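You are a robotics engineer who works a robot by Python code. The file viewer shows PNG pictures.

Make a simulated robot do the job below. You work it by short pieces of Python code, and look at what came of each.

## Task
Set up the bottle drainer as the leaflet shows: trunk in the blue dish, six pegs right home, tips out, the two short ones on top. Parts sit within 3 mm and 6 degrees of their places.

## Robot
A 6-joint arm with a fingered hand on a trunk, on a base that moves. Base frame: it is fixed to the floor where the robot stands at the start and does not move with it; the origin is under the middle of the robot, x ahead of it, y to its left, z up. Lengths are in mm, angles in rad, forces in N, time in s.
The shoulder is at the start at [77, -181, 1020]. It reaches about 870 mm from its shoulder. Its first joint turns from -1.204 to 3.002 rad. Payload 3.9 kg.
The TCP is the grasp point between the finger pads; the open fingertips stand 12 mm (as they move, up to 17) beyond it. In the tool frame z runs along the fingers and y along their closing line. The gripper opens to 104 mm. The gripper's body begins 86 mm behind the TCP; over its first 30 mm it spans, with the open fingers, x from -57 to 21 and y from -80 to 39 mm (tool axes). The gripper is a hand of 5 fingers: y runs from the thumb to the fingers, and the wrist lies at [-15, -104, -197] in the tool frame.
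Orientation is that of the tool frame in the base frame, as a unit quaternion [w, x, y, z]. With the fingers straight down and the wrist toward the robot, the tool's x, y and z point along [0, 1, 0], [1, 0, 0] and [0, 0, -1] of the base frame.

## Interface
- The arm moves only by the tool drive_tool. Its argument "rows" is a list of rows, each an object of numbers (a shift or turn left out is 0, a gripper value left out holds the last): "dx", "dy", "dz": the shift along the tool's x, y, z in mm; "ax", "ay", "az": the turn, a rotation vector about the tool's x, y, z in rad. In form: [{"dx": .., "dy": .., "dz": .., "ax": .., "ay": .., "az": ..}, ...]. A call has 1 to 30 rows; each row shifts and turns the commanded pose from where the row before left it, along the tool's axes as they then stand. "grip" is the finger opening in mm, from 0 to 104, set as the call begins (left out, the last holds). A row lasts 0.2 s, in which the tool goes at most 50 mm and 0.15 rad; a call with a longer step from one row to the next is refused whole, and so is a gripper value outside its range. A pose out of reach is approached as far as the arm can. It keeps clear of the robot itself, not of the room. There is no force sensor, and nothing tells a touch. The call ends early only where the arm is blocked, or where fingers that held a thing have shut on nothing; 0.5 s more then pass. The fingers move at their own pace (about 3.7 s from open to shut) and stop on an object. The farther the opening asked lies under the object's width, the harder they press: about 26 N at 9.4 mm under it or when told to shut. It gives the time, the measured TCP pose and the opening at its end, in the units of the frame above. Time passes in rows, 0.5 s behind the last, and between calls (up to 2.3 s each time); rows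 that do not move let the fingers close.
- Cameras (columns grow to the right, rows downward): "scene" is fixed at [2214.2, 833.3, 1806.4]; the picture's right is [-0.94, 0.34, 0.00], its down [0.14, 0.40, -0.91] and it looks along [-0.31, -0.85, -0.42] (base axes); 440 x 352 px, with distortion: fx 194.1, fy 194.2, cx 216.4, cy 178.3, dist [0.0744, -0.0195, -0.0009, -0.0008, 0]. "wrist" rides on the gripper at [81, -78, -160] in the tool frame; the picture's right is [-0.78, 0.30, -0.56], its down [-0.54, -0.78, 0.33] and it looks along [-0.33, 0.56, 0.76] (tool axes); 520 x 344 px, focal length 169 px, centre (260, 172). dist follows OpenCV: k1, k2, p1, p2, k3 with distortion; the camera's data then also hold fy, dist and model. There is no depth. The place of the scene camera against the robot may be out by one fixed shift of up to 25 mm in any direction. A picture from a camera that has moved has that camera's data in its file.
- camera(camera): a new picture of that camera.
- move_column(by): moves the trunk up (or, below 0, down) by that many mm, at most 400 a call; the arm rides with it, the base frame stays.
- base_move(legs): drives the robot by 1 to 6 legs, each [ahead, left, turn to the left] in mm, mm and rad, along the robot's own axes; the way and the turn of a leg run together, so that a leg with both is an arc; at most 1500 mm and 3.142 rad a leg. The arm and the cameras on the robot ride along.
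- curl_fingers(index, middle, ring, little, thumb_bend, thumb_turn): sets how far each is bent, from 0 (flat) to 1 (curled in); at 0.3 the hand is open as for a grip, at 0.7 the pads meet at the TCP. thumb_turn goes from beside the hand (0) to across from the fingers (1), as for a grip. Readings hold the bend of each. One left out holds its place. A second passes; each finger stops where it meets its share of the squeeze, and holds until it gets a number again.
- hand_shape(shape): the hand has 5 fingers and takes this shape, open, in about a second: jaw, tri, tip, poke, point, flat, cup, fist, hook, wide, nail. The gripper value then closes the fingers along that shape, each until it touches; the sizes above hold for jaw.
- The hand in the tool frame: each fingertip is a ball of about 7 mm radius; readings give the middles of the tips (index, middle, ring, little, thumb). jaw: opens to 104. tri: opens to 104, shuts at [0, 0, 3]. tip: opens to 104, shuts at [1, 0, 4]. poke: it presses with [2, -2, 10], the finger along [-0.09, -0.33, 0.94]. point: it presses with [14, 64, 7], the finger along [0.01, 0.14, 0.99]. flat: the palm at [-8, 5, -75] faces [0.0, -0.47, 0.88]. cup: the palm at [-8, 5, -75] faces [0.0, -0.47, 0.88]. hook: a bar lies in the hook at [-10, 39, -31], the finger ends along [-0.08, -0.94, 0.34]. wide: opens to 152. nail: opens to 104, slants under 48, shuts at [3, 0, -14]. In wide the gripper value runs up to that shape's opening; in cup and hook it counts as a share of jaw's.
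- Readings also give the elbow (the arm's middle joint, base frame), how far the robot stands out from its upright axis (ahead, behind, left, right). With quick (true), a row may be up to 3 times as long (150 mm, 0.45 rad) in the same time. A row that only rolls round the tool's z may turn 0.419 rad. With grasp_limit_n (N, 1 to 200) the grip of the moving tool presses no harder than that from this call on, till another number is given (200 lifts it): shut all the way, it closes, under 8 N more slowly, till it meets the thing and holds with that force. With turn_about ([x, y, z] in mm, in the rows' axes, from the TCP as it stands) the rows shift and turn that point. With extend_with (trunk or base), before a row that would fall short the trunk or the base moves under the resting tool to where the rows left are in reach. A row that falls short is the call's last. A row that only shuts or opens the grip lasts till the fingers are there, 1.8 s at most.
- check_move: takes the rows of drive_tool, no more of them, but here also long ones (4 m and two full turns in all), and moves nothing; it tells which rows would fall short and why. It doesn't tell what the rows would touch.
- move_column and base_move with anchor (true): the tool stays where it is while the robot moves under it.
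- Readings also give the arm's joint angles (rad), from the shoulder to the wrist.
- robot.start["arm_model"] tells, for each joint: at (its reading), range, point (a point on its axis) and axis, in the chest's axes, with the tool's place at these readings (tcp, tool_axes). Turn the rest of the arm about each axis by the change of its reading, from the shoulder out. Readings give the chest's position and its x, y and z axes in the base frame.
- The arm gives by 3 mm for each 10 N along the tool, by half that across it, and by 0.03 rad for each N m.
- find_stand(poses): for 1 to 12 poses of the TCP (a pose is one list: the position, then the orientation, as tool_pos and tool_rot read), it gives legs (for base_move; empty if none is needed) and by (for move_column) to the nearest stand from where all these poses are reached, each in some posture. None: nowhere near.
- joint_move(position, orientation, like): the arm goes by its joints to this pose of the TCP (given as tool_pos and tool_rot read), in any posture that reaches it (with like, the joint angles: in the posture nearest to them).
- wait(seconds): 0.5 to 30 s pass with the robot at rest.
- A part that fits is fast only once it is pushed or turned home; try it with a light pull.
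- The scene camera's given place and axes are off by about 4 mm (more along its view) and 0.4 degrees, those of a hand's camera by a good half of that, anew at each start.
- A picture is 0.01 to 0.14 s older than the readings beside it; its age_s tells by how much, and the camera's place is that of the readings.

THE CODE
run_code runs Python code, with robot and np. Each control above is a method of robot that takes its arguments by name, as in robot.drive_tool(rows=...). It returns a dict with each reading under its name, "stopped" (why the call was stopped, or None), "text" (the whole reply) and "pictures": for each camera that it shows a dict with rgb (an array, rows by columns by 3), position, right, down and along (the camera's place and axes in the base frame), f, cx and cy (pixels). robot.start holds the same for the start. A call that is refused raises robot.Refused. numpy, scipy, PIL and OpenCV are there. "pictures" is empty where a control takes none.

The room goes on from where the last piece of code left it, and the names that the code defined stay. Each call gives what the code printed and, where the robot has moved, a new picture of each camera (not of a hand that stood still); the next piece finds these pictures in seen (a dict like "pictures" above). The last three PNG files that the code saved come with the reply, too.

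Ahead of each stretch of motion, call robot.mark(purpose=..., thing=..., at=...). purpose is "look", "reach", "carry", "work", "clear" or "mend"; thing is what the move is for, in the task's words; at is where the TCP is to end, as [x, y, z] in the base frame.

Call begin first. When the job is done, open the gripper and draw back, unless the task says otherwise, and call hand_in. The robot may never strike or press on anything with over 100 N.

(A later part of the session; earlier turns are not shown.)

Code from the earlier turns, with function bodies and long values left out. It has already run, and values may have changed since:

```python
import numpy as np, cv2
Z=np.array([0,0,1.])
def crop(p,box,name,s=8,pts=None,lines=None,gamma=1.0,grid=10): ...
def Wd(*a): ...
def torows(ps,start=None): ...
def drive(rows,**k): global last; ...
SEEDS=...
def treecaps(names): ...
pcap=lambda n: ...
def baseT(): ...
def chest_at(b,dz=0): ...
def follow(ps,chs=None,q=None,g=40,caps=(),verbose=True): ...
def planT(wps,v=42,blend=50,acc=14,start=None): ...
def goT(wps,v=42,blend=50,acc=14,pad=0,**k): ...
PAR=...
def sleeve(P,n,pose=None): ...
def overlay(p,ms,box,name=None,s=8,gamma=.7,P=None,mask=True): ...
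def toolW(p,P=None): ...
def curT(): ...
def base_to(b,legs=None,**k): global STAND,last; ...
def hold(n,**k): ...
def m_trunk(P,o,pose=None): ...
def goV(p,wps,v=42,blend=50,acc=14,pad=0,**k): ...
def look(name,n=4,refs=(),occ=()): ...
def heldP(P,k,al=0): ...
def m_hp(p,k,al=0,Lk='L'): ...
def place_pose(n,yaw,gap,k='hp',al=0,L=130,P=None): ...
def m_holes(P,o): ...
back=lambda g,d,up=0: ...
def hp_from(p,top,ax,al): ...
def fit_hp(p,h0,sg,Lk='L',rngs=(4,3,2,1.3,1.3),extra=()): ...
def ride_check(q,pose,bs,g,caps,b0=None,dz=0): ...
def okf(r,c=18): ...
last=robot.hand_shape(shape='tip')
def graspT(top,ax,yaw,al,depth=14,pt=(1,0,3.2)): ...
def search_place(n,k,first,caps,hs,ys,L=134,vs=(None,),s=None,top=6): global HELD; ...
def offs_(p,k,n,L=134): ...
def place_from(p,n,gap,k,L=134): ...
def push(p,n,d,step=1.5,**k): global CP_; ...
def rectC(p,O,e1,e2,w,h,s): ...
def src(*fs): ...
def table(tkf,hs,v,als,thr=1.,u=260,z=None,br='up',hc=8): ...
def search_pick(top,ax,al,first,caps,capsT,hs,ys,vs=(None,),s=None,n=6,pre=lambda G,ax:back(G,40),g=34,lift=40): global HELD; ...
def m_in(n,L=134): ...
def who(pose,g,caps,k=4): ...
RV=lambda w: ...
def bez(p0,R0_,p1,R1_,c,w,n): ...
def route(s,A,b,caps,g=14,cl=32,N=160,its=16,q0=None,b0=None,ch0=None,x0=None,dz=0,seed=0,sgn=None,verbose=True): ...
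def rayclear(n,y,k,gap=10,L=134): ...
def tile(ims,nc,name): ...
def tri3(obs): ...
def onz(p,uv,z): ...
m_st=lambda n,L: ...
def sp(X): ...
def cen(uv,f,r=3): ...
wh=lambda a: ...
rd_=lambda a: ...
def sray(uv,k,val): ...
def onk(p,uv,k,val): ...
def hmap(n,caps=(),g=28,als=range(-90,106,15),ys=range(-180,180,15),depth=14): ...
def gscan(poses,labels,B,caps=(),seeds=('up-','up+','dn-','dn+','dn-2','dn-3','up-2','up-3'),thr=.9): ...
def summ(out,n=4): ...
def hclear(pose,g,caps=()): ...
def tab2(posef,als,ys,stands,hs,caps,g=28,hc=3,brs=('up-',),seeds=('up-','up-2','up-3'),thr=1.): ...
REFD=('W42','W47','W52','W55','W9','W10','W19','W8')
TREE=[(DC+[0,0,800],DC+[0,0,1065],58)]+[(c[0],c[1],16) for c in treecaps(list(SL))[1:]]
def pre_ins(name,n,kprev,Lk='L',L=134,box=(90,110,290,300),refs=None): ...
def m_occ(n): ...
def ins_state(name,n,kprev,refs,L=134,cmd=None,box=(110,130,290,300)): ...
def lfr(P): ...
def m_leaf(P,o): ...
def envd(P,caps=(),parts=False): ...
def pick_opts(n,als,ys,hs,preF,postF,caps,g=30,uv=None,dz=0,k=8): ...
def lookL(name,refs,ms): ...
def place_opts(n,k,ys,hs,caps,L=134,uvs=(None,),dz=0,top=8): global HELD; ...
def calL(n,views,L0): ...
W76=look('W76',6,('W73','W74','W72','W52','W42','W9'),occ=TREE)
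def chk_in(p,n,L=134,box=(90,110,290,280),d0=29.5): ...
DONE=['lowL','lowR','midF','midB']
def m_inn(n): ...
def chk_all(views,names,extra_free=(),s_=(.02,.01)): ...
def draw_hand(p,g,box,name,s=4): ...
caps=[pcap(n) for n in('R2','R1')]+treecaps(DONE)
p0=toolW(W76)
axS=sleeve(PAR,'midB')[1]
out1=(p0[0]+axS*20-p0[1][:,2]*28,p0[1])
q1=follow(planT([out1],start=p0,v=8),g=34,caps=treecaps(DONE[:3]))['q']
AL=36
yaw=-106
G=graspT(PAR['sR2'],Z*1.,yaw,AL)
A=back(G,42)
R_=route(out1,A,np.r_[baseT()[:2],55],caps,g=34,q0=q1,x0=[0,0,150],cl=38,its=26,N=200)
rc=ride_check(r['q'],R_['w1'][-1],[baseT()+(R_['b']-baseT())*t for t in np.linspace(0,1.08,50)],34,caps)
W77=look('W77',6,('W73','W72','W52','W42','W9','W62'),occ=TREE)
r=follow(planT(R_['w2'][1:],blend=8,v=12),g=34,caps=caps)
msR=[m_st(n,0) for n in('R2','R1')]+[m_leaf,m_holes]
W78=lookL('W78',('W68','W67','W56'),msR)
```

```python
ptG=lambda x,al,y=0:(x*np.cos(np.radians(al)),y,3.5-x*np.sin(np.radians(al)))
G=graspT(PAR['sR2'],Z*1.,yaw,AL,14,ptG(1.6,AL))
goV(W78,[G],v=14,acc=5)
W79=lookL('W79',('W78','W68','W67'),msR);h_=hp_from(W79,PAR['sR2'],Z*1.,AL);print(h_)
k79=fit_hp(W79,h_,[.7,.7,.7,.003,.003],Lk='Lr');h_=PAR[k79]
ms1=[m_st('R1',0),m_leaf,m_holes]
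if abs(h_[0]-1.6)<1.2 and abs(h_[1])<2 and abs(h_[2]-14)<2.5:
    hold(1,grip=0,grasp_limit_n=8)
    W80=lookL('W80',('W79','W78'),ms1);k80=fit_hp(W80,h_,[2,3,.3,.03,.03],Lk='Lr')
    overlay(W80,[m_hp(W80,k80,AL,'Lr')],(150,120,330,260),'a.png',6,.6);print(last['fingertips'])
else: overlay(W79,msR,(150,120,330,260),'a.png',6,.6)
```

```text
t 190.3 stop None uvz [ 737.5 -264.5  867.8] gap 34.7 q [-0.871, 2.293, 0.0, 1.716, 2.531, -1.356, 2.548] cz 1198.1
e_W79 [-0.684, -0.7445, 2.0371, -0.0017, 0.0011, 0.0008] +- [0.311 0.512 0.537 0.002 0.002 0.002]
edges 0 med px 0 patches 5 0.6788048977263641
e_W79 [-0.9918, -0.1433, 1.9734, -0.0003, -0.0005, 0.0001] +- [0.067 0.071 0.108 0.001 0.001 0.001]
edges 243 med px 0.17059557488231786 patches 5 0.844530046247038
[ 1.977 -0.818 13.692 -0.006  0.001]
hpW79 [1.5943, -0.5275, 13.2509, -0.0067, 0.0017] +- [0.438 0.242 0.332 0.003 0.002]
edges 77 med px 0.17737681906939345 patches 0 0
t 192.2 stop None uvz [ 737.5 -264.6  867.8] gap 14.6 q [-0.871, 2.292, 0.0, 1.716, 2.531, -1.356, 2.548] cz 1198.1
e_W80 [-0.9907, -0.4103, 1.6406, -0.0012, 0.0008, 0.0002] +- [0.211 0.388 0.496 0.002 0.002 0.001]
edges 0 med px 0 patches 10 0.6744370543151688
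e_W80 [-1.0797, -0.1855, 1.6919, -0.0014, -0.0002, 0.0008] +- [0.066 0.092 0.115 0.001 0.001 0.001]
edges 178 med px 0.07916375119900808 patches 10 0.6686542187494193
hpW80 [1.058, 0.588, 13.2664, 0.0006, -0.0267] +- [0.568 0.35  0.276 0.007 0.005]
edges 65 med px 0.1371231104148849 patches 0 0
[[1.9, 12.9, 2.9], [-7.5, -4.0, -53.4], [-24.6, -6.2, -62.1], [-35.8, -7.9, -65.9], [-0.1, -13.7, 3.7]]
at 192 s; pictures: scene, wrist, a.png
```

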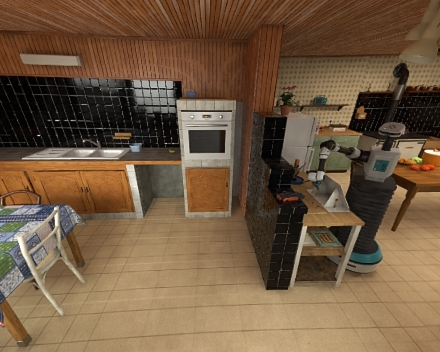

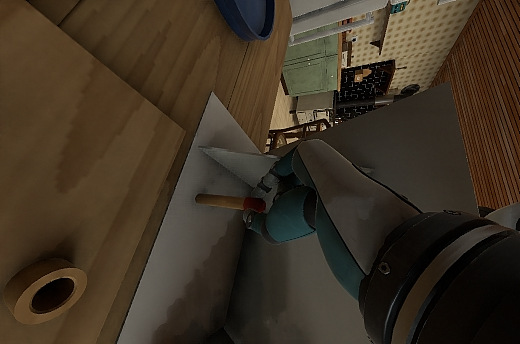

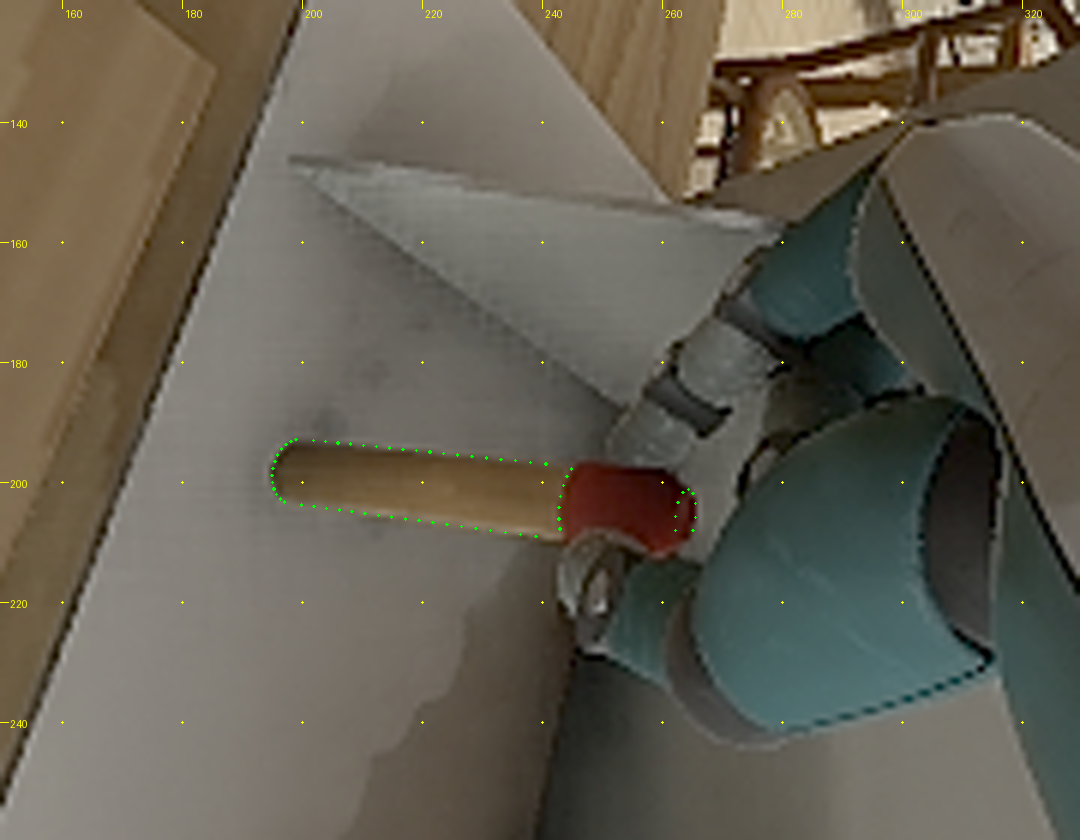

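```python
p0=toolW(W80)
robot.mark(purpose='carry',thing='short peg',at=Wd(*place_pose('topL',60,-29,k80,AL,95)[0]).tolist())
goV(W80,[(p0[0]+[2,0,9],p0[1]),(p0[0]+[32,3,34],p0[1])],v=11,acc=3.5,blend=6,grip=0)
W81=lookL('W81',('W79','W78'),ms1);k81=fit_hp(W81,PAR[k80],[.7,.5,.5,.05,.05],'Lr')
overlay(W81,[m_hp(W81,k81,AL,'Lr')],(150,120,330,260),'a.png',6,.6);print(last['fingertips'])
s=curT();HELD=heldP(PAR,k81,AL)+(95,);capsP=treecaps(DONE)+[pcap('R1')]
print('topL');_=place_opts('topL',k81,range(-180,180,20),range(0,60,2),capsP,95)
print('topR');_=place_opts('topR',k81,range(-100,20,20),range(0,60,2),capsP,95)
AL=72
print('R1 topL');_=place_opts('topL','hnom',range(0,120,15),range(-20,60,2),treecaps(DONE+['topR']),95,dz=-70)
print('R1 topR');_=place_opts('topR','hnom',range(-75,46,15),range(-20,60,2),treecaps(DONE+['topL']),95,dz=-70)
AL=36
```

```text
t 194.1 stop None uvz [ 769.8 -261.1  902.2] gap 14.0 q [-0.822, 2.293, 0.0, 1.611, 2.543, -1.489, 2.499] cz 1198.1
e_W81 [-1.4673, 0.0973, 1.1512, -0.0001, -0.0002, -0.0009] +- [0.248 0.431 0.536 0.002 0.002 0.001]
edges 0 med px 0 patches 10 0.6069872753421204
e_W81 [-1.3393, 0.0538, 1.2759, -0.0001, 0.0001, -0.0007] +- [0.1   0.118 0.155 0.001 0.001 0.001]
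edges 189 med px 0.07392335936402357 patches 10 0.5499993260134042
hpW81 [1.2796, 0.9156, 13.2011, -0.0008, -0.0101] +- [0.488 0.292 0.292 0.006 0.005]
edges 63 med px 0.09288419678553428 patches 0 0
[[1.2, 13.7, 4.5], [-8.3, -1.8, -59.1], [-25.0, -4.4, -66.0], [-36.5, -5.0, -71.0], [1.2, -12.1, 2.9]]
topL
[   0.    -60.   -235.61   36.     27.92   28.51    0.      0.39] [-0.92  2.38  0.    1.72  1.51 -1.97  2.04]
[  -0.94  -40.   -235.61   34.     28.32  -23.59    0.05    0.35] [-0.85  2.34  0.    1.91  1.23 -1.95  1.85]
[  -0.98  -20.   -235.61   30.     -0.56  -24.57    0.05    0.32] [-0.8   2.32  0.    2.06  0.95 -1.88  1.6 ]
[   0.5     0.   -235.61   26.     -7.3    12.61    0.09    0.3 ] [-0.73  2.25  0.    2.17  0.65 -1.76  1.28]
[   1.55   20.   -235.61   24.     -5.36   38.69    0.21    0.26] [-0.58  2.01  0.    2.24  0.39 -1.61  0.82]
[   1.8    40.   -235.61   18.     28.27   73.81    0.22    0.28] [-0.49  2.05  0.    2.25  0.42 -1.26  0.51]
[   2.03   60.   -235.61   16.     27.33  100.61    0.24    0.23] [-0.34  1.96  0.    2.23  0.64 -1.01  0.  ]
[   2.02   80.   -235.61   16.     24.33  126.32    0.3     0.2 ] [-0.19  1.93  0.    2.17  1.09 -0.88 -0.59]
[   1.7   100.   -235.61   18.     24.85  142.41    0.21    0.17] [-0.13  2.    0.    2.03  1.66 -0.89 -1.22]
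[   1.6   120.   -235.61   22.     27.77  141.12    0.23    0.16] [-0.14  2.05  0.    1.82  2.08 -1.09 -1.76]
[   2.01  140.   -235.61   26.     28.89  139.49    0.24    0.21] [-0.27  2.13  0.    1.57  2.36 -1.33 -2.2 ]
[   2.    160.   -235.61   32.     29.22  121.07    0.32    0.2 ] [-0.33  2.08  0.    1.39  2.38 -1.64 -2.48]
topR
[   1.13  -60.   -235.61   26.     29.13  126.78    0.5     0.11] [-0.36  1.97  0.    1.16  1.92 -1.44  0.9 ]
[   1.87  -40.   -235.61   14.     29.78  126.92    0.29    0.19] [-0.54  2.26  0.    1.32  2.15 -0.97  0.69]
[   1.78  -20.   -235.61   10.     30.24  133.58    0.34    0.18] [-0.42  2.19  0.    1.53  1.98 -0.7   0.58]
[   1.23    0.   -235.61    8.     29.55  123.03    0.47    0.12] [-0.29  2.02  0.    1.64  1.83 -0.53  0.35]
R1 topL
[  -1.29   15.   -235.61   20.    -39.52  -32.16    0.      0.27] [-0.78  2.25  0.    2.2   0.13 -2.01  0.72]
[   0.87   30.   -235.61   20.    -10.59   21.67    0.14    0.21] [-0.59  1.86  0.    2.27 -0.27 -1.72  0.25]
[   1.24   45.   -235.61   10.     17.7    60.8     0.15    0.27] [-0.54  2.08  0.    2.28 -0.21 -1.35  0.29]
[   1.71   60.   -235.61    4.     26.3    93.21    0.21    0.25] [-0.43  2.11  0.    2.23 -0.21 -0.92  0.21]
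[   1.48   75.   -235.61    0.     25.04   80.16    0.19    0.15] [-0.35  2.15  0.    2.13 -0.19 -0.47  0.16]
[   1.28   90.   -235.61    4.     23.71  111.78    0.26    0.13] [-0.06  1.85  0.    2.24  0.92 -0.45 -1.12]
[   0.01  105.   -235.61    8.     19.5   119.2     0.21    0.  ] [ 0.31  1.59  0.    2.12  1.64 -0.91 -1.87]
R1 topR
[   1.25  -60.   -235.61   32.     15.7    86.67    0.22    0.12] [-0.38  2.03  0.    1.1   1.68 -1.78  0.56]
[   2.44  -45.   -235.61   22.     12.     87.65    0.33    0.24] [-0.4   2.24  0.    1.37  1.74 -1.47  0.63]
[   2.84  -30.   -235.61   18.     13.91   88.74    0.37    0.28] [-0.24  2.19  0.    1.63  1.51 -1.32  0.71]
[   3.02  -15.   -235.61   12.     18.03  102.84    0.36    0.3 ] [-0.2   2.2   0.    1.81  1.32 -1.09  0.77]
[   3.18    0.   -235.61    6.     16.65   96.94    0.38    0.32] [-0.19  2.18  0.    1.92  1.04 -0.86  0.86]
[   2.82   15.   -235.61    0.     10.03   85.05    0.41    0.28] [-0.25  2.16  0.    1.94  0.66 -0.6   1.03]
[   1.38   30.   -235.61   -2.      8.5    87.6     0.6     0.14] [-0.24  1.97  0.    1.9   0.22 -0.4   1.14]
at 194 s; pictures: scene, wrist, a.png
```

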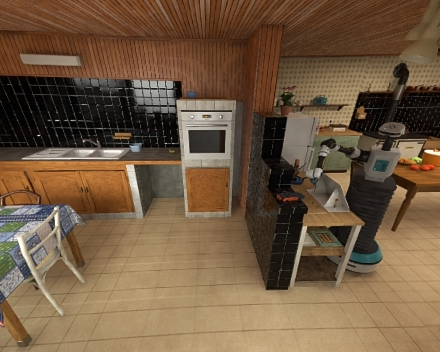

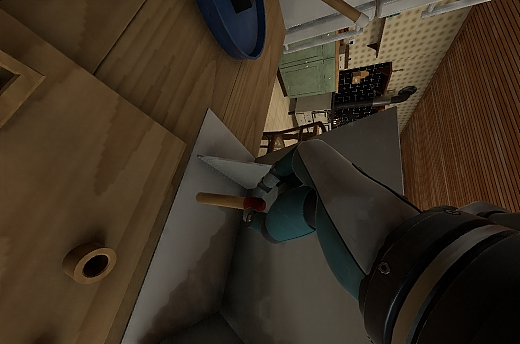

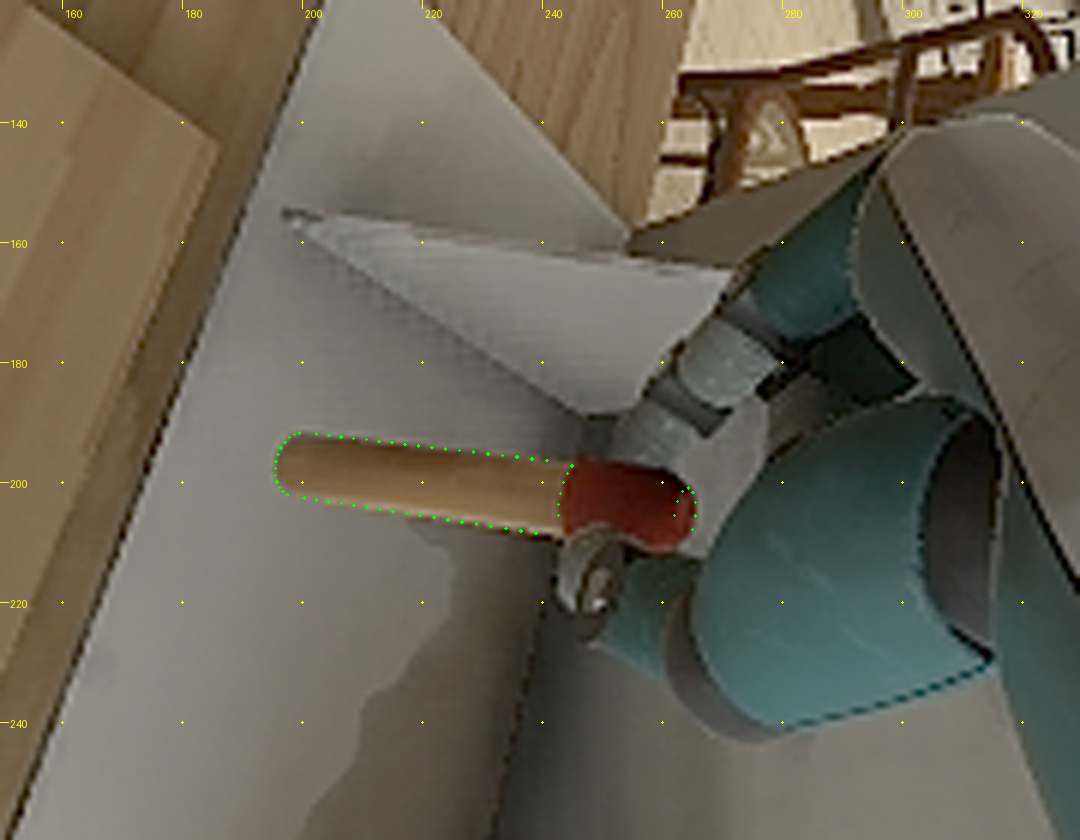

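```python
print([(y,rayclear('topR',y,k81,10,95)) for y in range(-60,1,10)])
yaw=-40;A=place_pose('topR',yaw,28,k81,AL,95);who(A,14,capsP)
R_=route(s,A,np.r_[baseT()[:2],15],capsP,x0=[30,0,230],cl=38,its=26,N=200)
H_=HELD;HELD=None;Bq=place_pose('topR',yaw,-38,k81,AL,95);follow(planT([Bq],start=A,v=15),chest_at(R_['b']),R_['q'],g=34,caps=capsP);who(Bq,34,capsP);HELD=H_
print([x[0].round().tolist() for x in R_['w1'][::2]],[x[0].round().tolist() for x in R_['w2'][::2]])
```

```text
[(-60, 24), (-50, 24), (-40, 21), (-30, 20), (-20, 20), (-10, 22), (0, 24)]
[(16, 'c6', [45.0, 0.0, 63.0]), (40, 'c0', [45.0, 0.0, 63.0]), (55, 'c2', [45.0, 0.0, 63.0]), (92, 'c3', [45.0, 0.0, 63.0])]
cost 793 pen 0.0 ride at [ 896. -260. 1146.]
{'err': 0.0, 'marg': 0.263, 'sig': 0.289, 'arm': 81.577, 'hand': 34.613, 'dq': 0.133} q [-0.14  2.24  0.    1.55  2.02 -1.63  1.34]
13 rows
{'err': 0.0, 'marg': 0.327, 'sig': 0.186, 'arm': 158.141, 'hand': 15.79, 'dq': 0.162} q [-0.51  2.24  0.    1.11  2.23 -1.12  0.5 ]
8 rows
{'err': 0.0, 'marg': 0.333, 'sig': 0.19, 'arm': 126.916, 'hand': 29.778, 'dq': 0.049} q [-0.5   2.21  0.    1.34  2.09 -1.    0.72]
[(30, 'c6', [-0.0, -24.0, 3.0]), (34, 'c0', [0.0, -29.0, -12.0]), (47, 'c2', [1.0, 24.0, 3.0]), (83, 'c3', [-0.0, -24.0, 3.0])]
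[[784.0, -261.0, 927.0], [810.0, -261.0, 974.0], [834.0, -260.0, 1017.0], [855.0, -260.0, 1058.0], [873.0, -260.0, 1096.0], [889.0, -260.0, 1130.0]] [[734.0, -679.0, 1141.0], [748.0, -692.0, 1131.0], [763.0, -704.0, 1121.0], [780.0, -716.0, 1110.0], [798.0, -727.0, 1099.0], [817.0, -737.0, 1088.0]]
at 194 s; pictures: none, as the robot has not moved
```

```python
robot.mark(purpose='carry',thing='short peg',at=Wd(*place_pose('topR',yaw,-29,k81,AL,95)[0]).tolist())
r=follow(planT(R_['w1'],blend=0,v=12),g=14,caps=capsP);assert okf(r,20)
rc=ride_check(r['q'],R_['w1'][-1],[baseT()+(R_['b']-baseT())*t for t in np.linspace(0,1.04,50)],14,capsP);print(rc);assert rc>30
goT(R_['w1'],blend=0,v=38,acc=9)
base_to(R_['b'])
W82=look('W82',6,REFD+('W62',),occ=TREE);k82=fit_hp(W82,PAR[k81],[.5,.5,.5,.06,.06],'Lr',rngs=(6,4,3,2,1.3,1.3))
assert np.abs(PAR[k82]-PAR[k81])[3:].max()<.07
w2=R_['w2'][1:-1]+[place_pose('topR',yaw,28,k82,AL,95),place_pose('topR',yaw,14,k82,AL,95)]
r=follow(planT(w2[:-1],blend=8,v=12,start=toolW(W82)),g=14,caps=capsP);assert okf(r,10)
goV(W82,w2,blend=8,v=34,acc=8)
W83,k83=pre_ins('W83','topR',k82,'Lr',95,refs=REFD+('W62','W82'))
```

```text
{'err': 0.0, 'marg': 0.263, 'sig': 0.289, 'arm': 81.564, 'hand': 34.595, 'dq': 0.041} q [-0.14  2.24  0.    1.55  2.02 -1.63  1.34]
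45.57981172792731
t 198.4 stop None uvz [ 895.6 -259.7 1146.1] gap 14.0 q [-0.133, 2.239, 0.0, 1.559, 2.021, -1.641, 1.36] cz 1198.1
t 200.8 stop None uvz [ 729.7 -669.2 1146. ] gap 14.0 q [-0.138, 2.243, 0.0, 1.559, 2.016, -1.639, 1.353] cz 1199.7
base [ 246.4 -233.6   15. ]
e_W82 [-2.169, 1.5059, 1.0044, 0.0018, 0.0016, -0.0016] +- [0.453 0.466 0.25  0.001 0.001 0.   ]
edges 0 med px 0 patches 41 0.3968220735778405
hpW82 [1.2749, 1.2317, 13.204, -0.0009, -0.0096] +- [0.404 0.268 0.254 0.005 0.005]
edges 65 med px 0.16495666598051767 patches 0 0
{'err': 0.0, 'marg': 0.335, 'sig': 0.184, 'arm': 158.213, 'hand': 15.766, 'dq': 0.065} q [-0.51  2.23  0.    1.11  2.22 -1.13  0.5 ]
t 204.0 stop None uvz [ 826.6 -736.9 1070.7] gap 14.0 q [-0.464, 2.208, 0.0, 1.199, 2.145, -1.105, 0.574] cz 1200.0
e_W83 [-0.0996, 1.4416, 0.5731, 0.0022, 0.0023, 0.0004] +- [0.113 0.14  0.074 0.    0.    0.   ]
edges 0 med px 0 patches 137 0.4984844178901937
hpW83 [1.2608, 1.0099, 13.1249, 0.058, -0.0343] +- [0.403 0.268 0.255 0.007 0.005]
edges 65 med px 0.18627327938268212 patches 0 0
topR gap 14.95 lateral [0.331 2.368 1.979] angle deg [ 3.368 -0.804 -0.622]
tp [830.234, -625.1669, 1057.4601] +- [0.168 0.172 0.247]
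tr [-0.0012, 0.001, -0.0158] +- [0.001 0.002 0.002]
e_W83 [-0.1095, 1.4847, 0.5287, 0.002, 0.0022, 0.0003] +- [0.113 0.137 0.072 0.    0.    0.   ]
hpW83 [1.2845, 1.028, 13.1288, 0.0631, -0.0375] +- [0.402 0.267 0.255 0.007 0.005]
edges 383 med px 0.17980258936592738 patches 137 0.5077973332256357
topR gap 15.01 lateral [-0.1    2.287  1.909] angle deg [ 3.659 -0.913 -0.718]
at 204 s; pictures: scene, wrist, a.png
```

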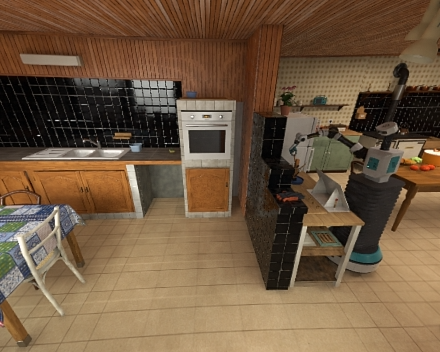

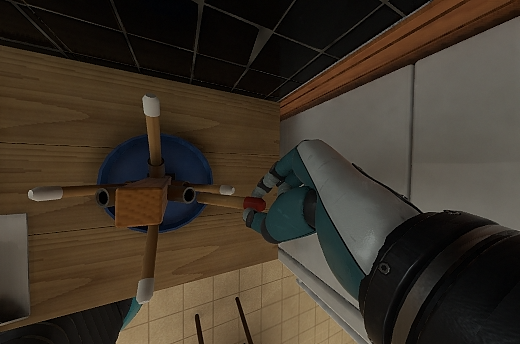

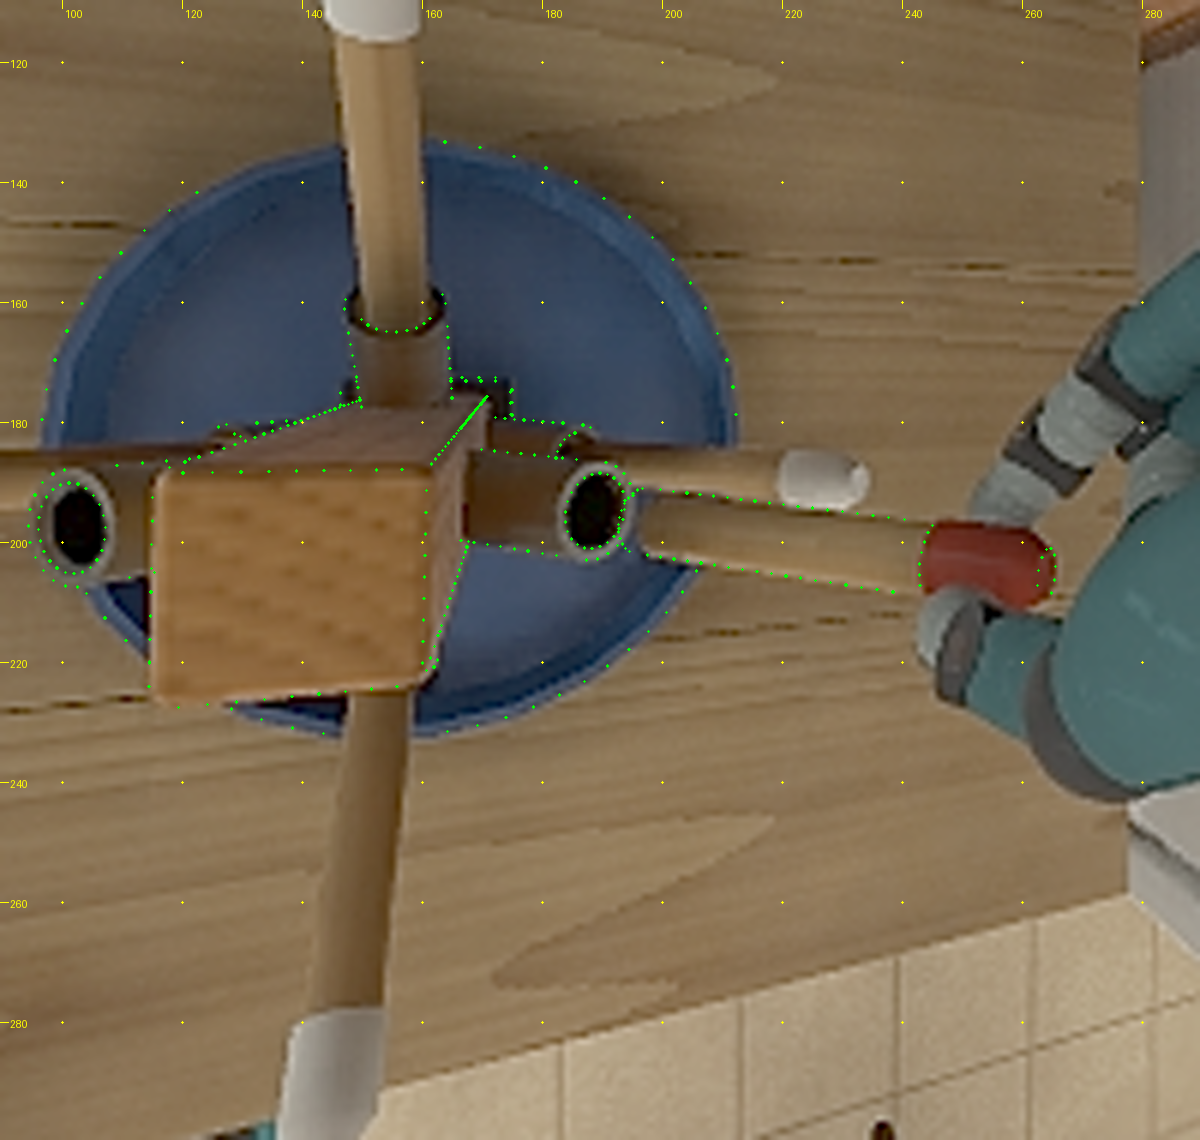

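```python
fit_hp(W83,PAR[k82],[.4,.4,.4,.03,.03],'Lr',rngs=(1.3,1,1));offs_(W83,k83,'topR',95)
bx=(176,180,216,210)
tile([crop(W82,bx,None,18,gamma=.6),crop(W83,bx,None,18,gamma=.6),overlay(W82,[m_hp(W82,k82,AL,'Lr')],bx,None,18,.6),overlay(W83,[m_hp(W83,k83,AL,'Lr'),m_trunk],bx,None,18,.6)],2,'a.png')
```

```text
hpW83 [1.2649, 1.0771, 13.1877, 0.0182, -0.0165] +- [0.328 0.233 0.222 0.006 0.004]
edges 65 med px 0.17891757400856184 patches 0 0
topR gap 14.9 lateral [-1.106 -0.748 -0.638] angle deg [ 0.919 -0.343 -0.275]
at 204 s; pictures: a.png
```

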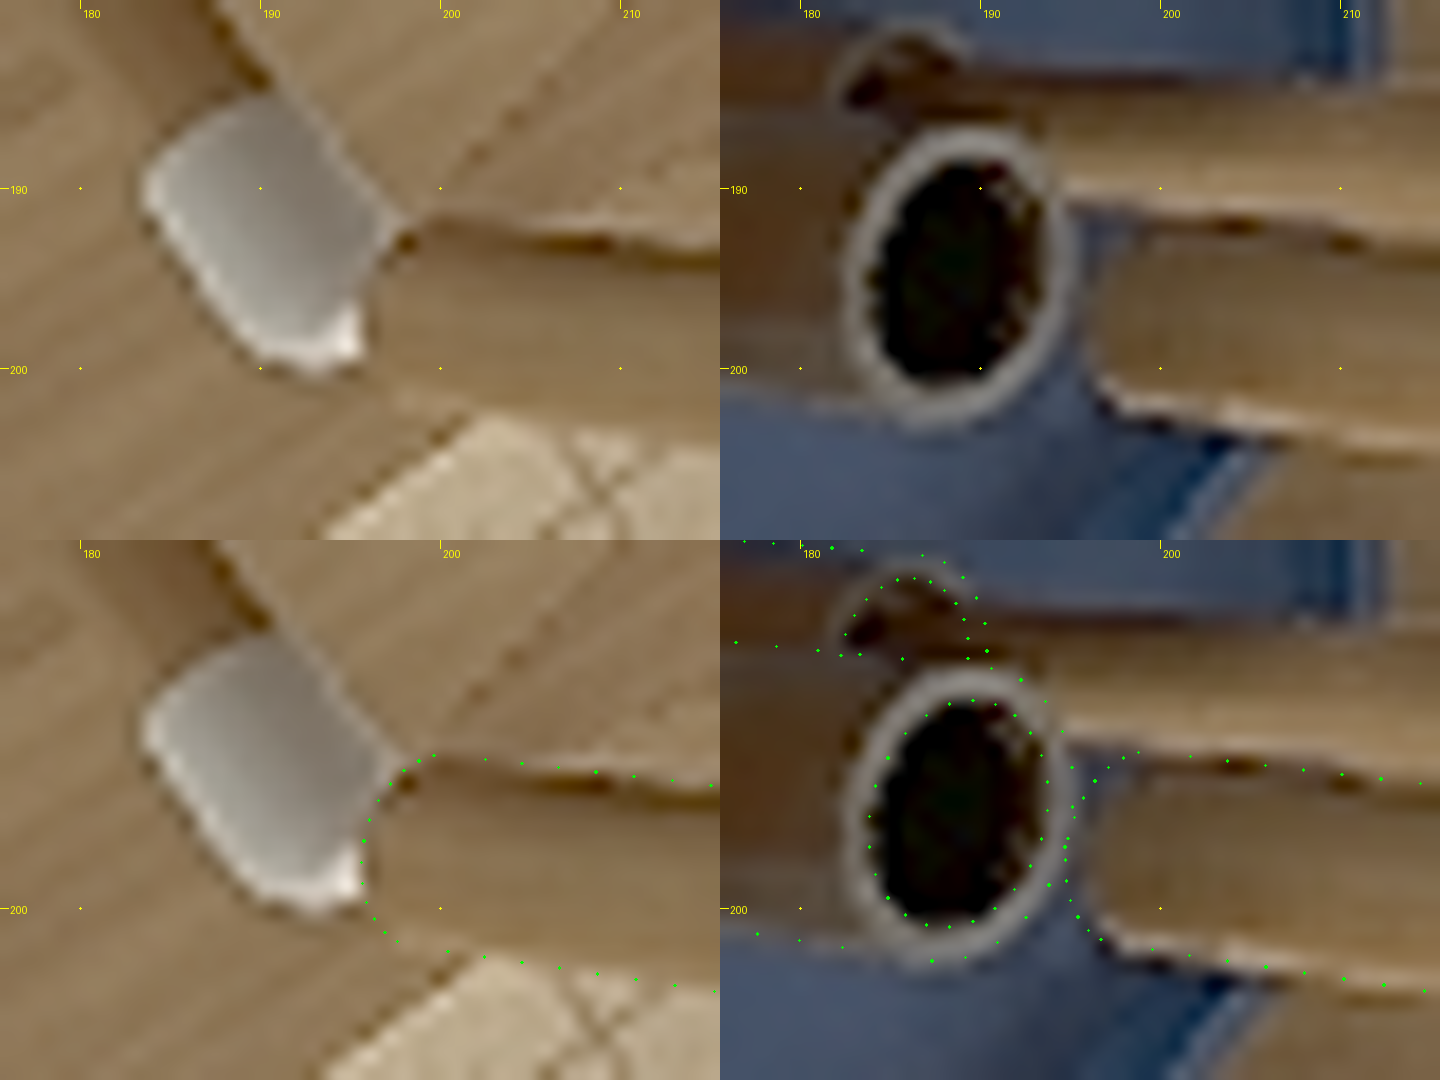

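```python
h0=PAR[k82].copy();h0[3]=-.006;fit_hp(W83,h0,[.2,.3,.2,.0005,.03],85,rngs=(1.3,1,1));offs_(W83,k83,'topR',95)
ps=[place_from(W83,'topR',g,k83,95) for g in (11.5,6,2.5,-.5,-3.5,-7,-11,-15)]
drive(torows(ps,toolW(W83)));CP_=ps[-1][0]
W84,k84=ins_state('W84','topR',k83,('W83','W82')+REFD[:5],L=95,cmd=CP_,box=(90,110,290,280));offs_(W84,k84,'topR',95)
```

```text
hpW83 [1.2713, 1.135, 13.2015, -0.006, -0.0072] +- [0.181 0.193 0.147 0.    0.005]
edges 52 med px 0.1320292466046977 patches 0 0
topR gap 14.9 lateral [-1.742 -2.308 -1.949] angle deg [-0.486  0.034  0.022]
t 205.9 stop None uvz [ 828.8 -714.8 1049.3] gap 14.0 q [-0.471, 2.206, 0.0, 1.283, 2.117, -1.052, 0.653] cz 1200.0
e_W84 [-0.4191, 0.6744, 1.0895, 0.0014, -0.0004, 0.0012] +- [0.109 0.146 0.115 0.    0.    0.   ]
edges 0 med px 0 patches 113 0.473687031103613
hpW84 [0.8983, 1.0663, 13.3933, -0.009, -0.0072] +- [0.782 0.443 0.501 0.013 0.008]
tp [830.1416, -625.2369, 1057.7612] +- [0.123 0.1   0.24 ]
tr [-0.001, 0.0005, -0.0188] +- [0.001 0.001 0.002]
edges 346 med px 0.17025393505436265 patches 0 0
depth 14.89 dish [ 829.887 -625.045  834.232    0.   ] arm gives 0.19 [0.    0.367 0.552]
topR gap -14.89 lateral [-0.348  0.066  0.05 ] angle deg [-0.124  0.219  0.181]
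at 206 s; pictures: scene, wrist, a.png
```

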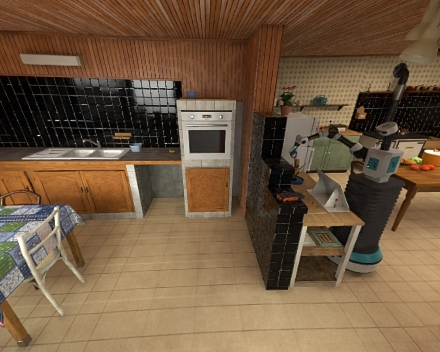

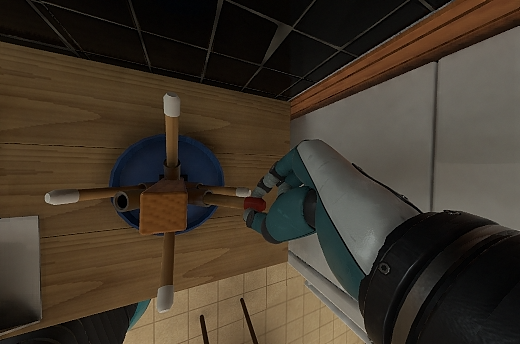

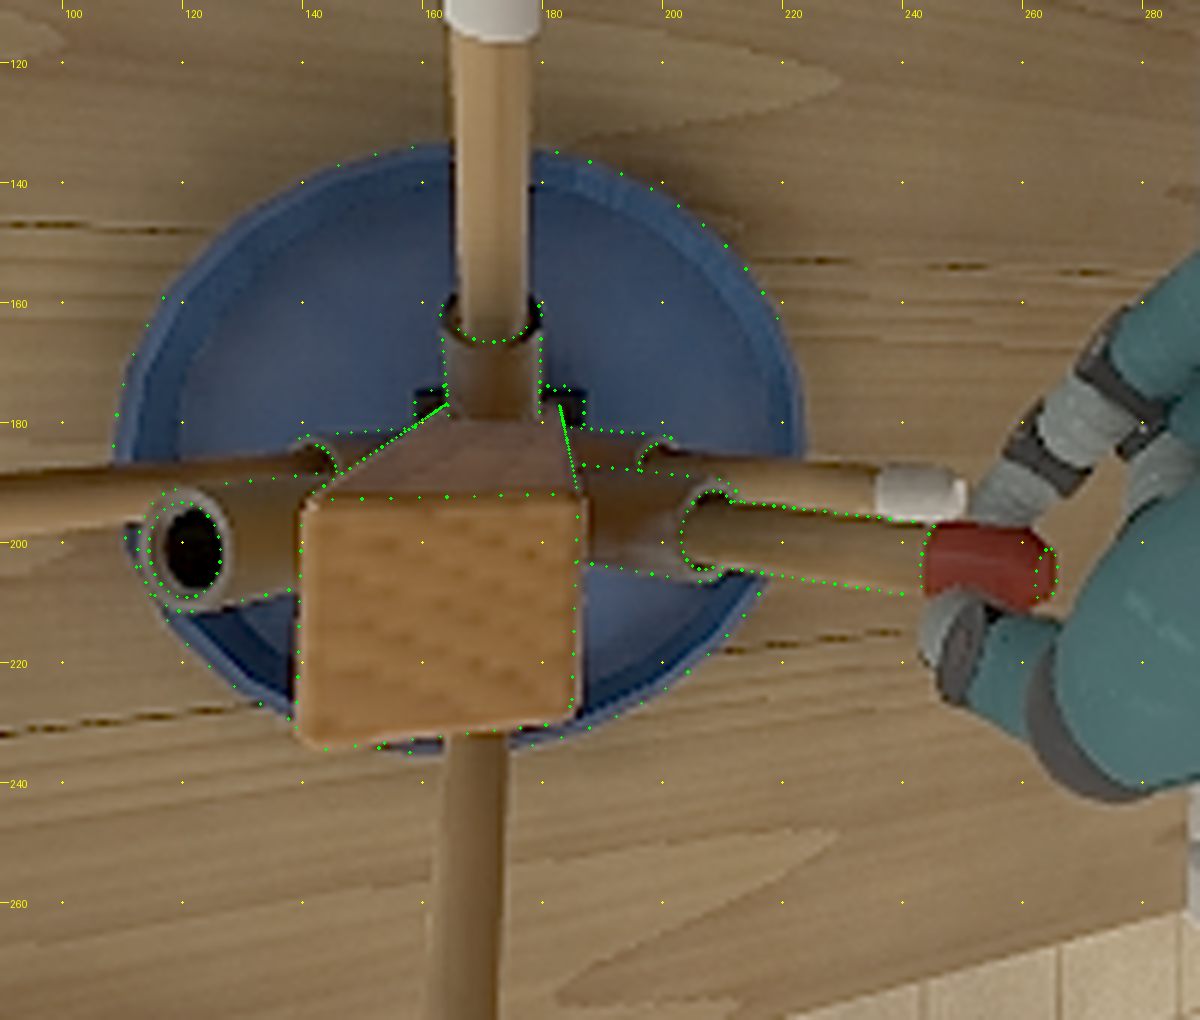

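```python
axS=sleeve(PAR,'topR')[1]
robot.mark(purpose='work',thing='short peg',at=Wd(*(CP_-axS*15)).tolist())
push(W84,'topR',19,step=3,grip=0)
W85,k85=ins_state('W85','topR',k84,('W83','W84','W82')+REFD[:5],L=95,cmd=CP_,box=(90,110,290,280));print(last['fingertips'])
```

```text
t 207.8 stop None uvz [ 828.8 -703.5 1035.6] gap 14.0 q [-0.483, 2.206, 0.0, 1.332, 2.093, -1.016, 0.703] cz 1200.1
e_W85 [0.062, 0.7696, 1.0833, 0.0021, 0.0007, -0.0009] +- [0.075 0.105 0.085 0.    0.    0.   ]
edges 0 med px 0 patches 156 0.48552681287061183
hpW85 [0.5326, 0.5669, 17.1047, 0.0029, -0.0085] +- [0.799 0.474 0.597 0.018 0.012]
tp [829.9406, -624.6259, 1057.9477] +- [0.119 0.097 0.221]
tr [-0.0007, 0.0009, -0.0198] +- [0.001 0.001 0.002]
edges 335 med px 0.16912088764997196 patches 0 0
depth 28.7 dish [ 829.991 -624.972  834.232    0.005] arm gives 1.40 [ 0.253 -0.433  1.464]
[[1.2, 13.7, 4.5], [-8.3, -1.8, -59.1], [-24.8, -4.0, -66.0], [-36.5, -5.0, -71.0], [-0.2, -13.4, 2.0]]
at 208 s; pictures: scene, wrist, a.png
```

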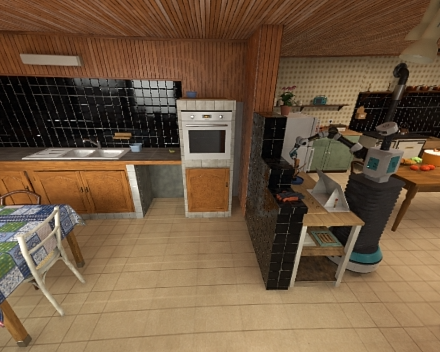

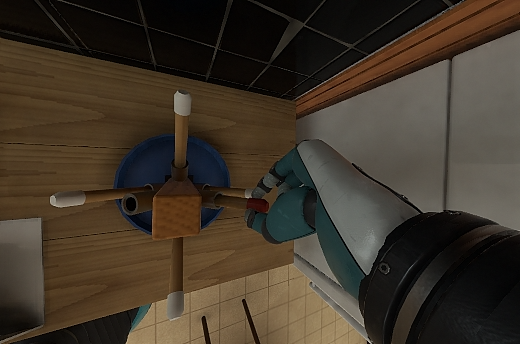

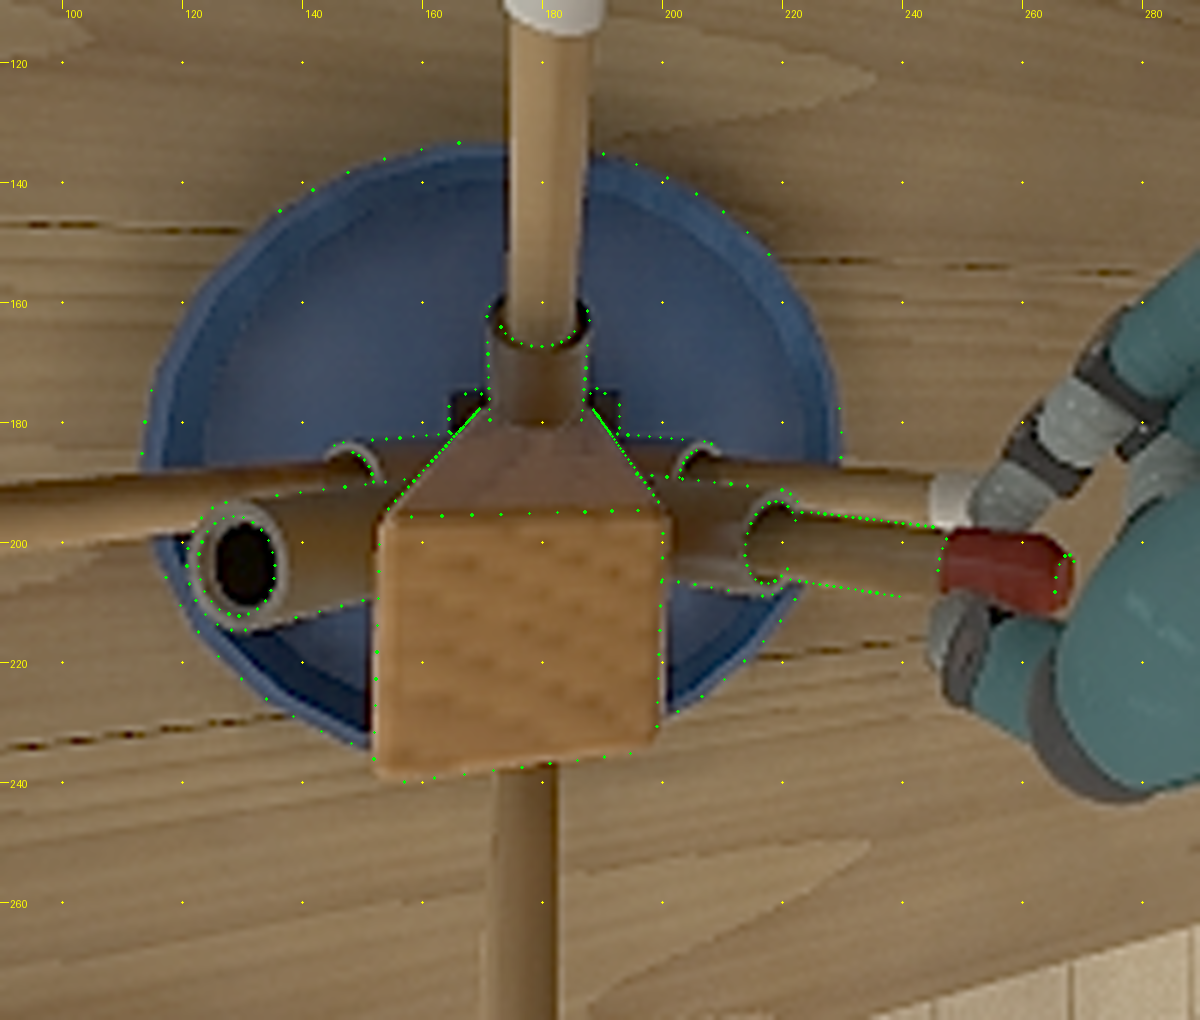

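```python
p0=toolW(W85);out1=(p0[0]+axS*30-p0[1][:,2]*15,p0[1]);HELD=None
robot.mark(purpose='clear',thing='short peg',at=Wd(*out1[0]).tolist())
hold(1,grip=30)
DONE=['lowL','lowR','midF','midB','topR']
W86=look('W86',6,('W83','W84','W82')+REFD[:5],occ=TREE)
ms=chk_all([W77,W82,W83],DONE[:4])
ms=chk_all([W86],DONE,s_=(.02,.004));overlay(W86,ms,(40,80,290,330),'a.png',5,.6)
```

```text
t 209.1 stop None uvz [ 829.6 -702.1 1034.4] gap 32.4 q [-0.482, 2.204, 0.0, 1.339, 2.089, -1.014, 0.709] cz 1200.0
e_W86 [-0.6315, 0.4404, 1.2506, 0.0026, -0.0002, 0.0006] +- [0.075 0.106 0.086 0.    0.    0.   ]
edges 0 med px 0 patches 156 0.48708637361488394
inlowL [28.9198, -0.0115, -0.0345] +- [0.165 0.001 0.002]
inlowR [29.4386, 0.0056, -0.0419] +- [0.365 0.002 0.005]
inmidF [29.2353, -0.0029, -0.0338] +- [0.148 0.002 0.002]
inmidB [28.6882, -0.0095, -0.0325] +- [0.473 0.002 0.006]
tp [830.4174, -625.6804, 1058.9224] +- [0.126 0.133 0.125]
tr [0.0027, 0.0029, -0.0185] +- [0.001 0.001 0.001]
edges 1578 med px 0.17098130811234044 patches 256 0.5805330980518748
inlowL [28.9099, -0.0101, -0.0354] +- [0.273 0.002 0.004]
inlowR [28.4564, 0.0051, -0.0349] +- [0.482 0.004 0.004]
inmidF [28.9485, -0.0019, -0.0352] +- [0.222 0.002 0.004]
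inmidB [28.6948, -0.0102, -0.0356] +- [0.346 0.002 0.004]
intopR [30.0864, -0.0099, -0.0349] +- [0.295 0.004 0.004]
tp [830.1399, -625.324, 1058.2724] +- [0.153 0.149 0.31 ]
tr [0.0026, 0.0023, -0.021] +- [0.001 0.001 0.002]
edges 593 med px 0.166891459254448 patches 156 0.49215703486631335
at 209 s; pictures: scene, wrist, a.png
```

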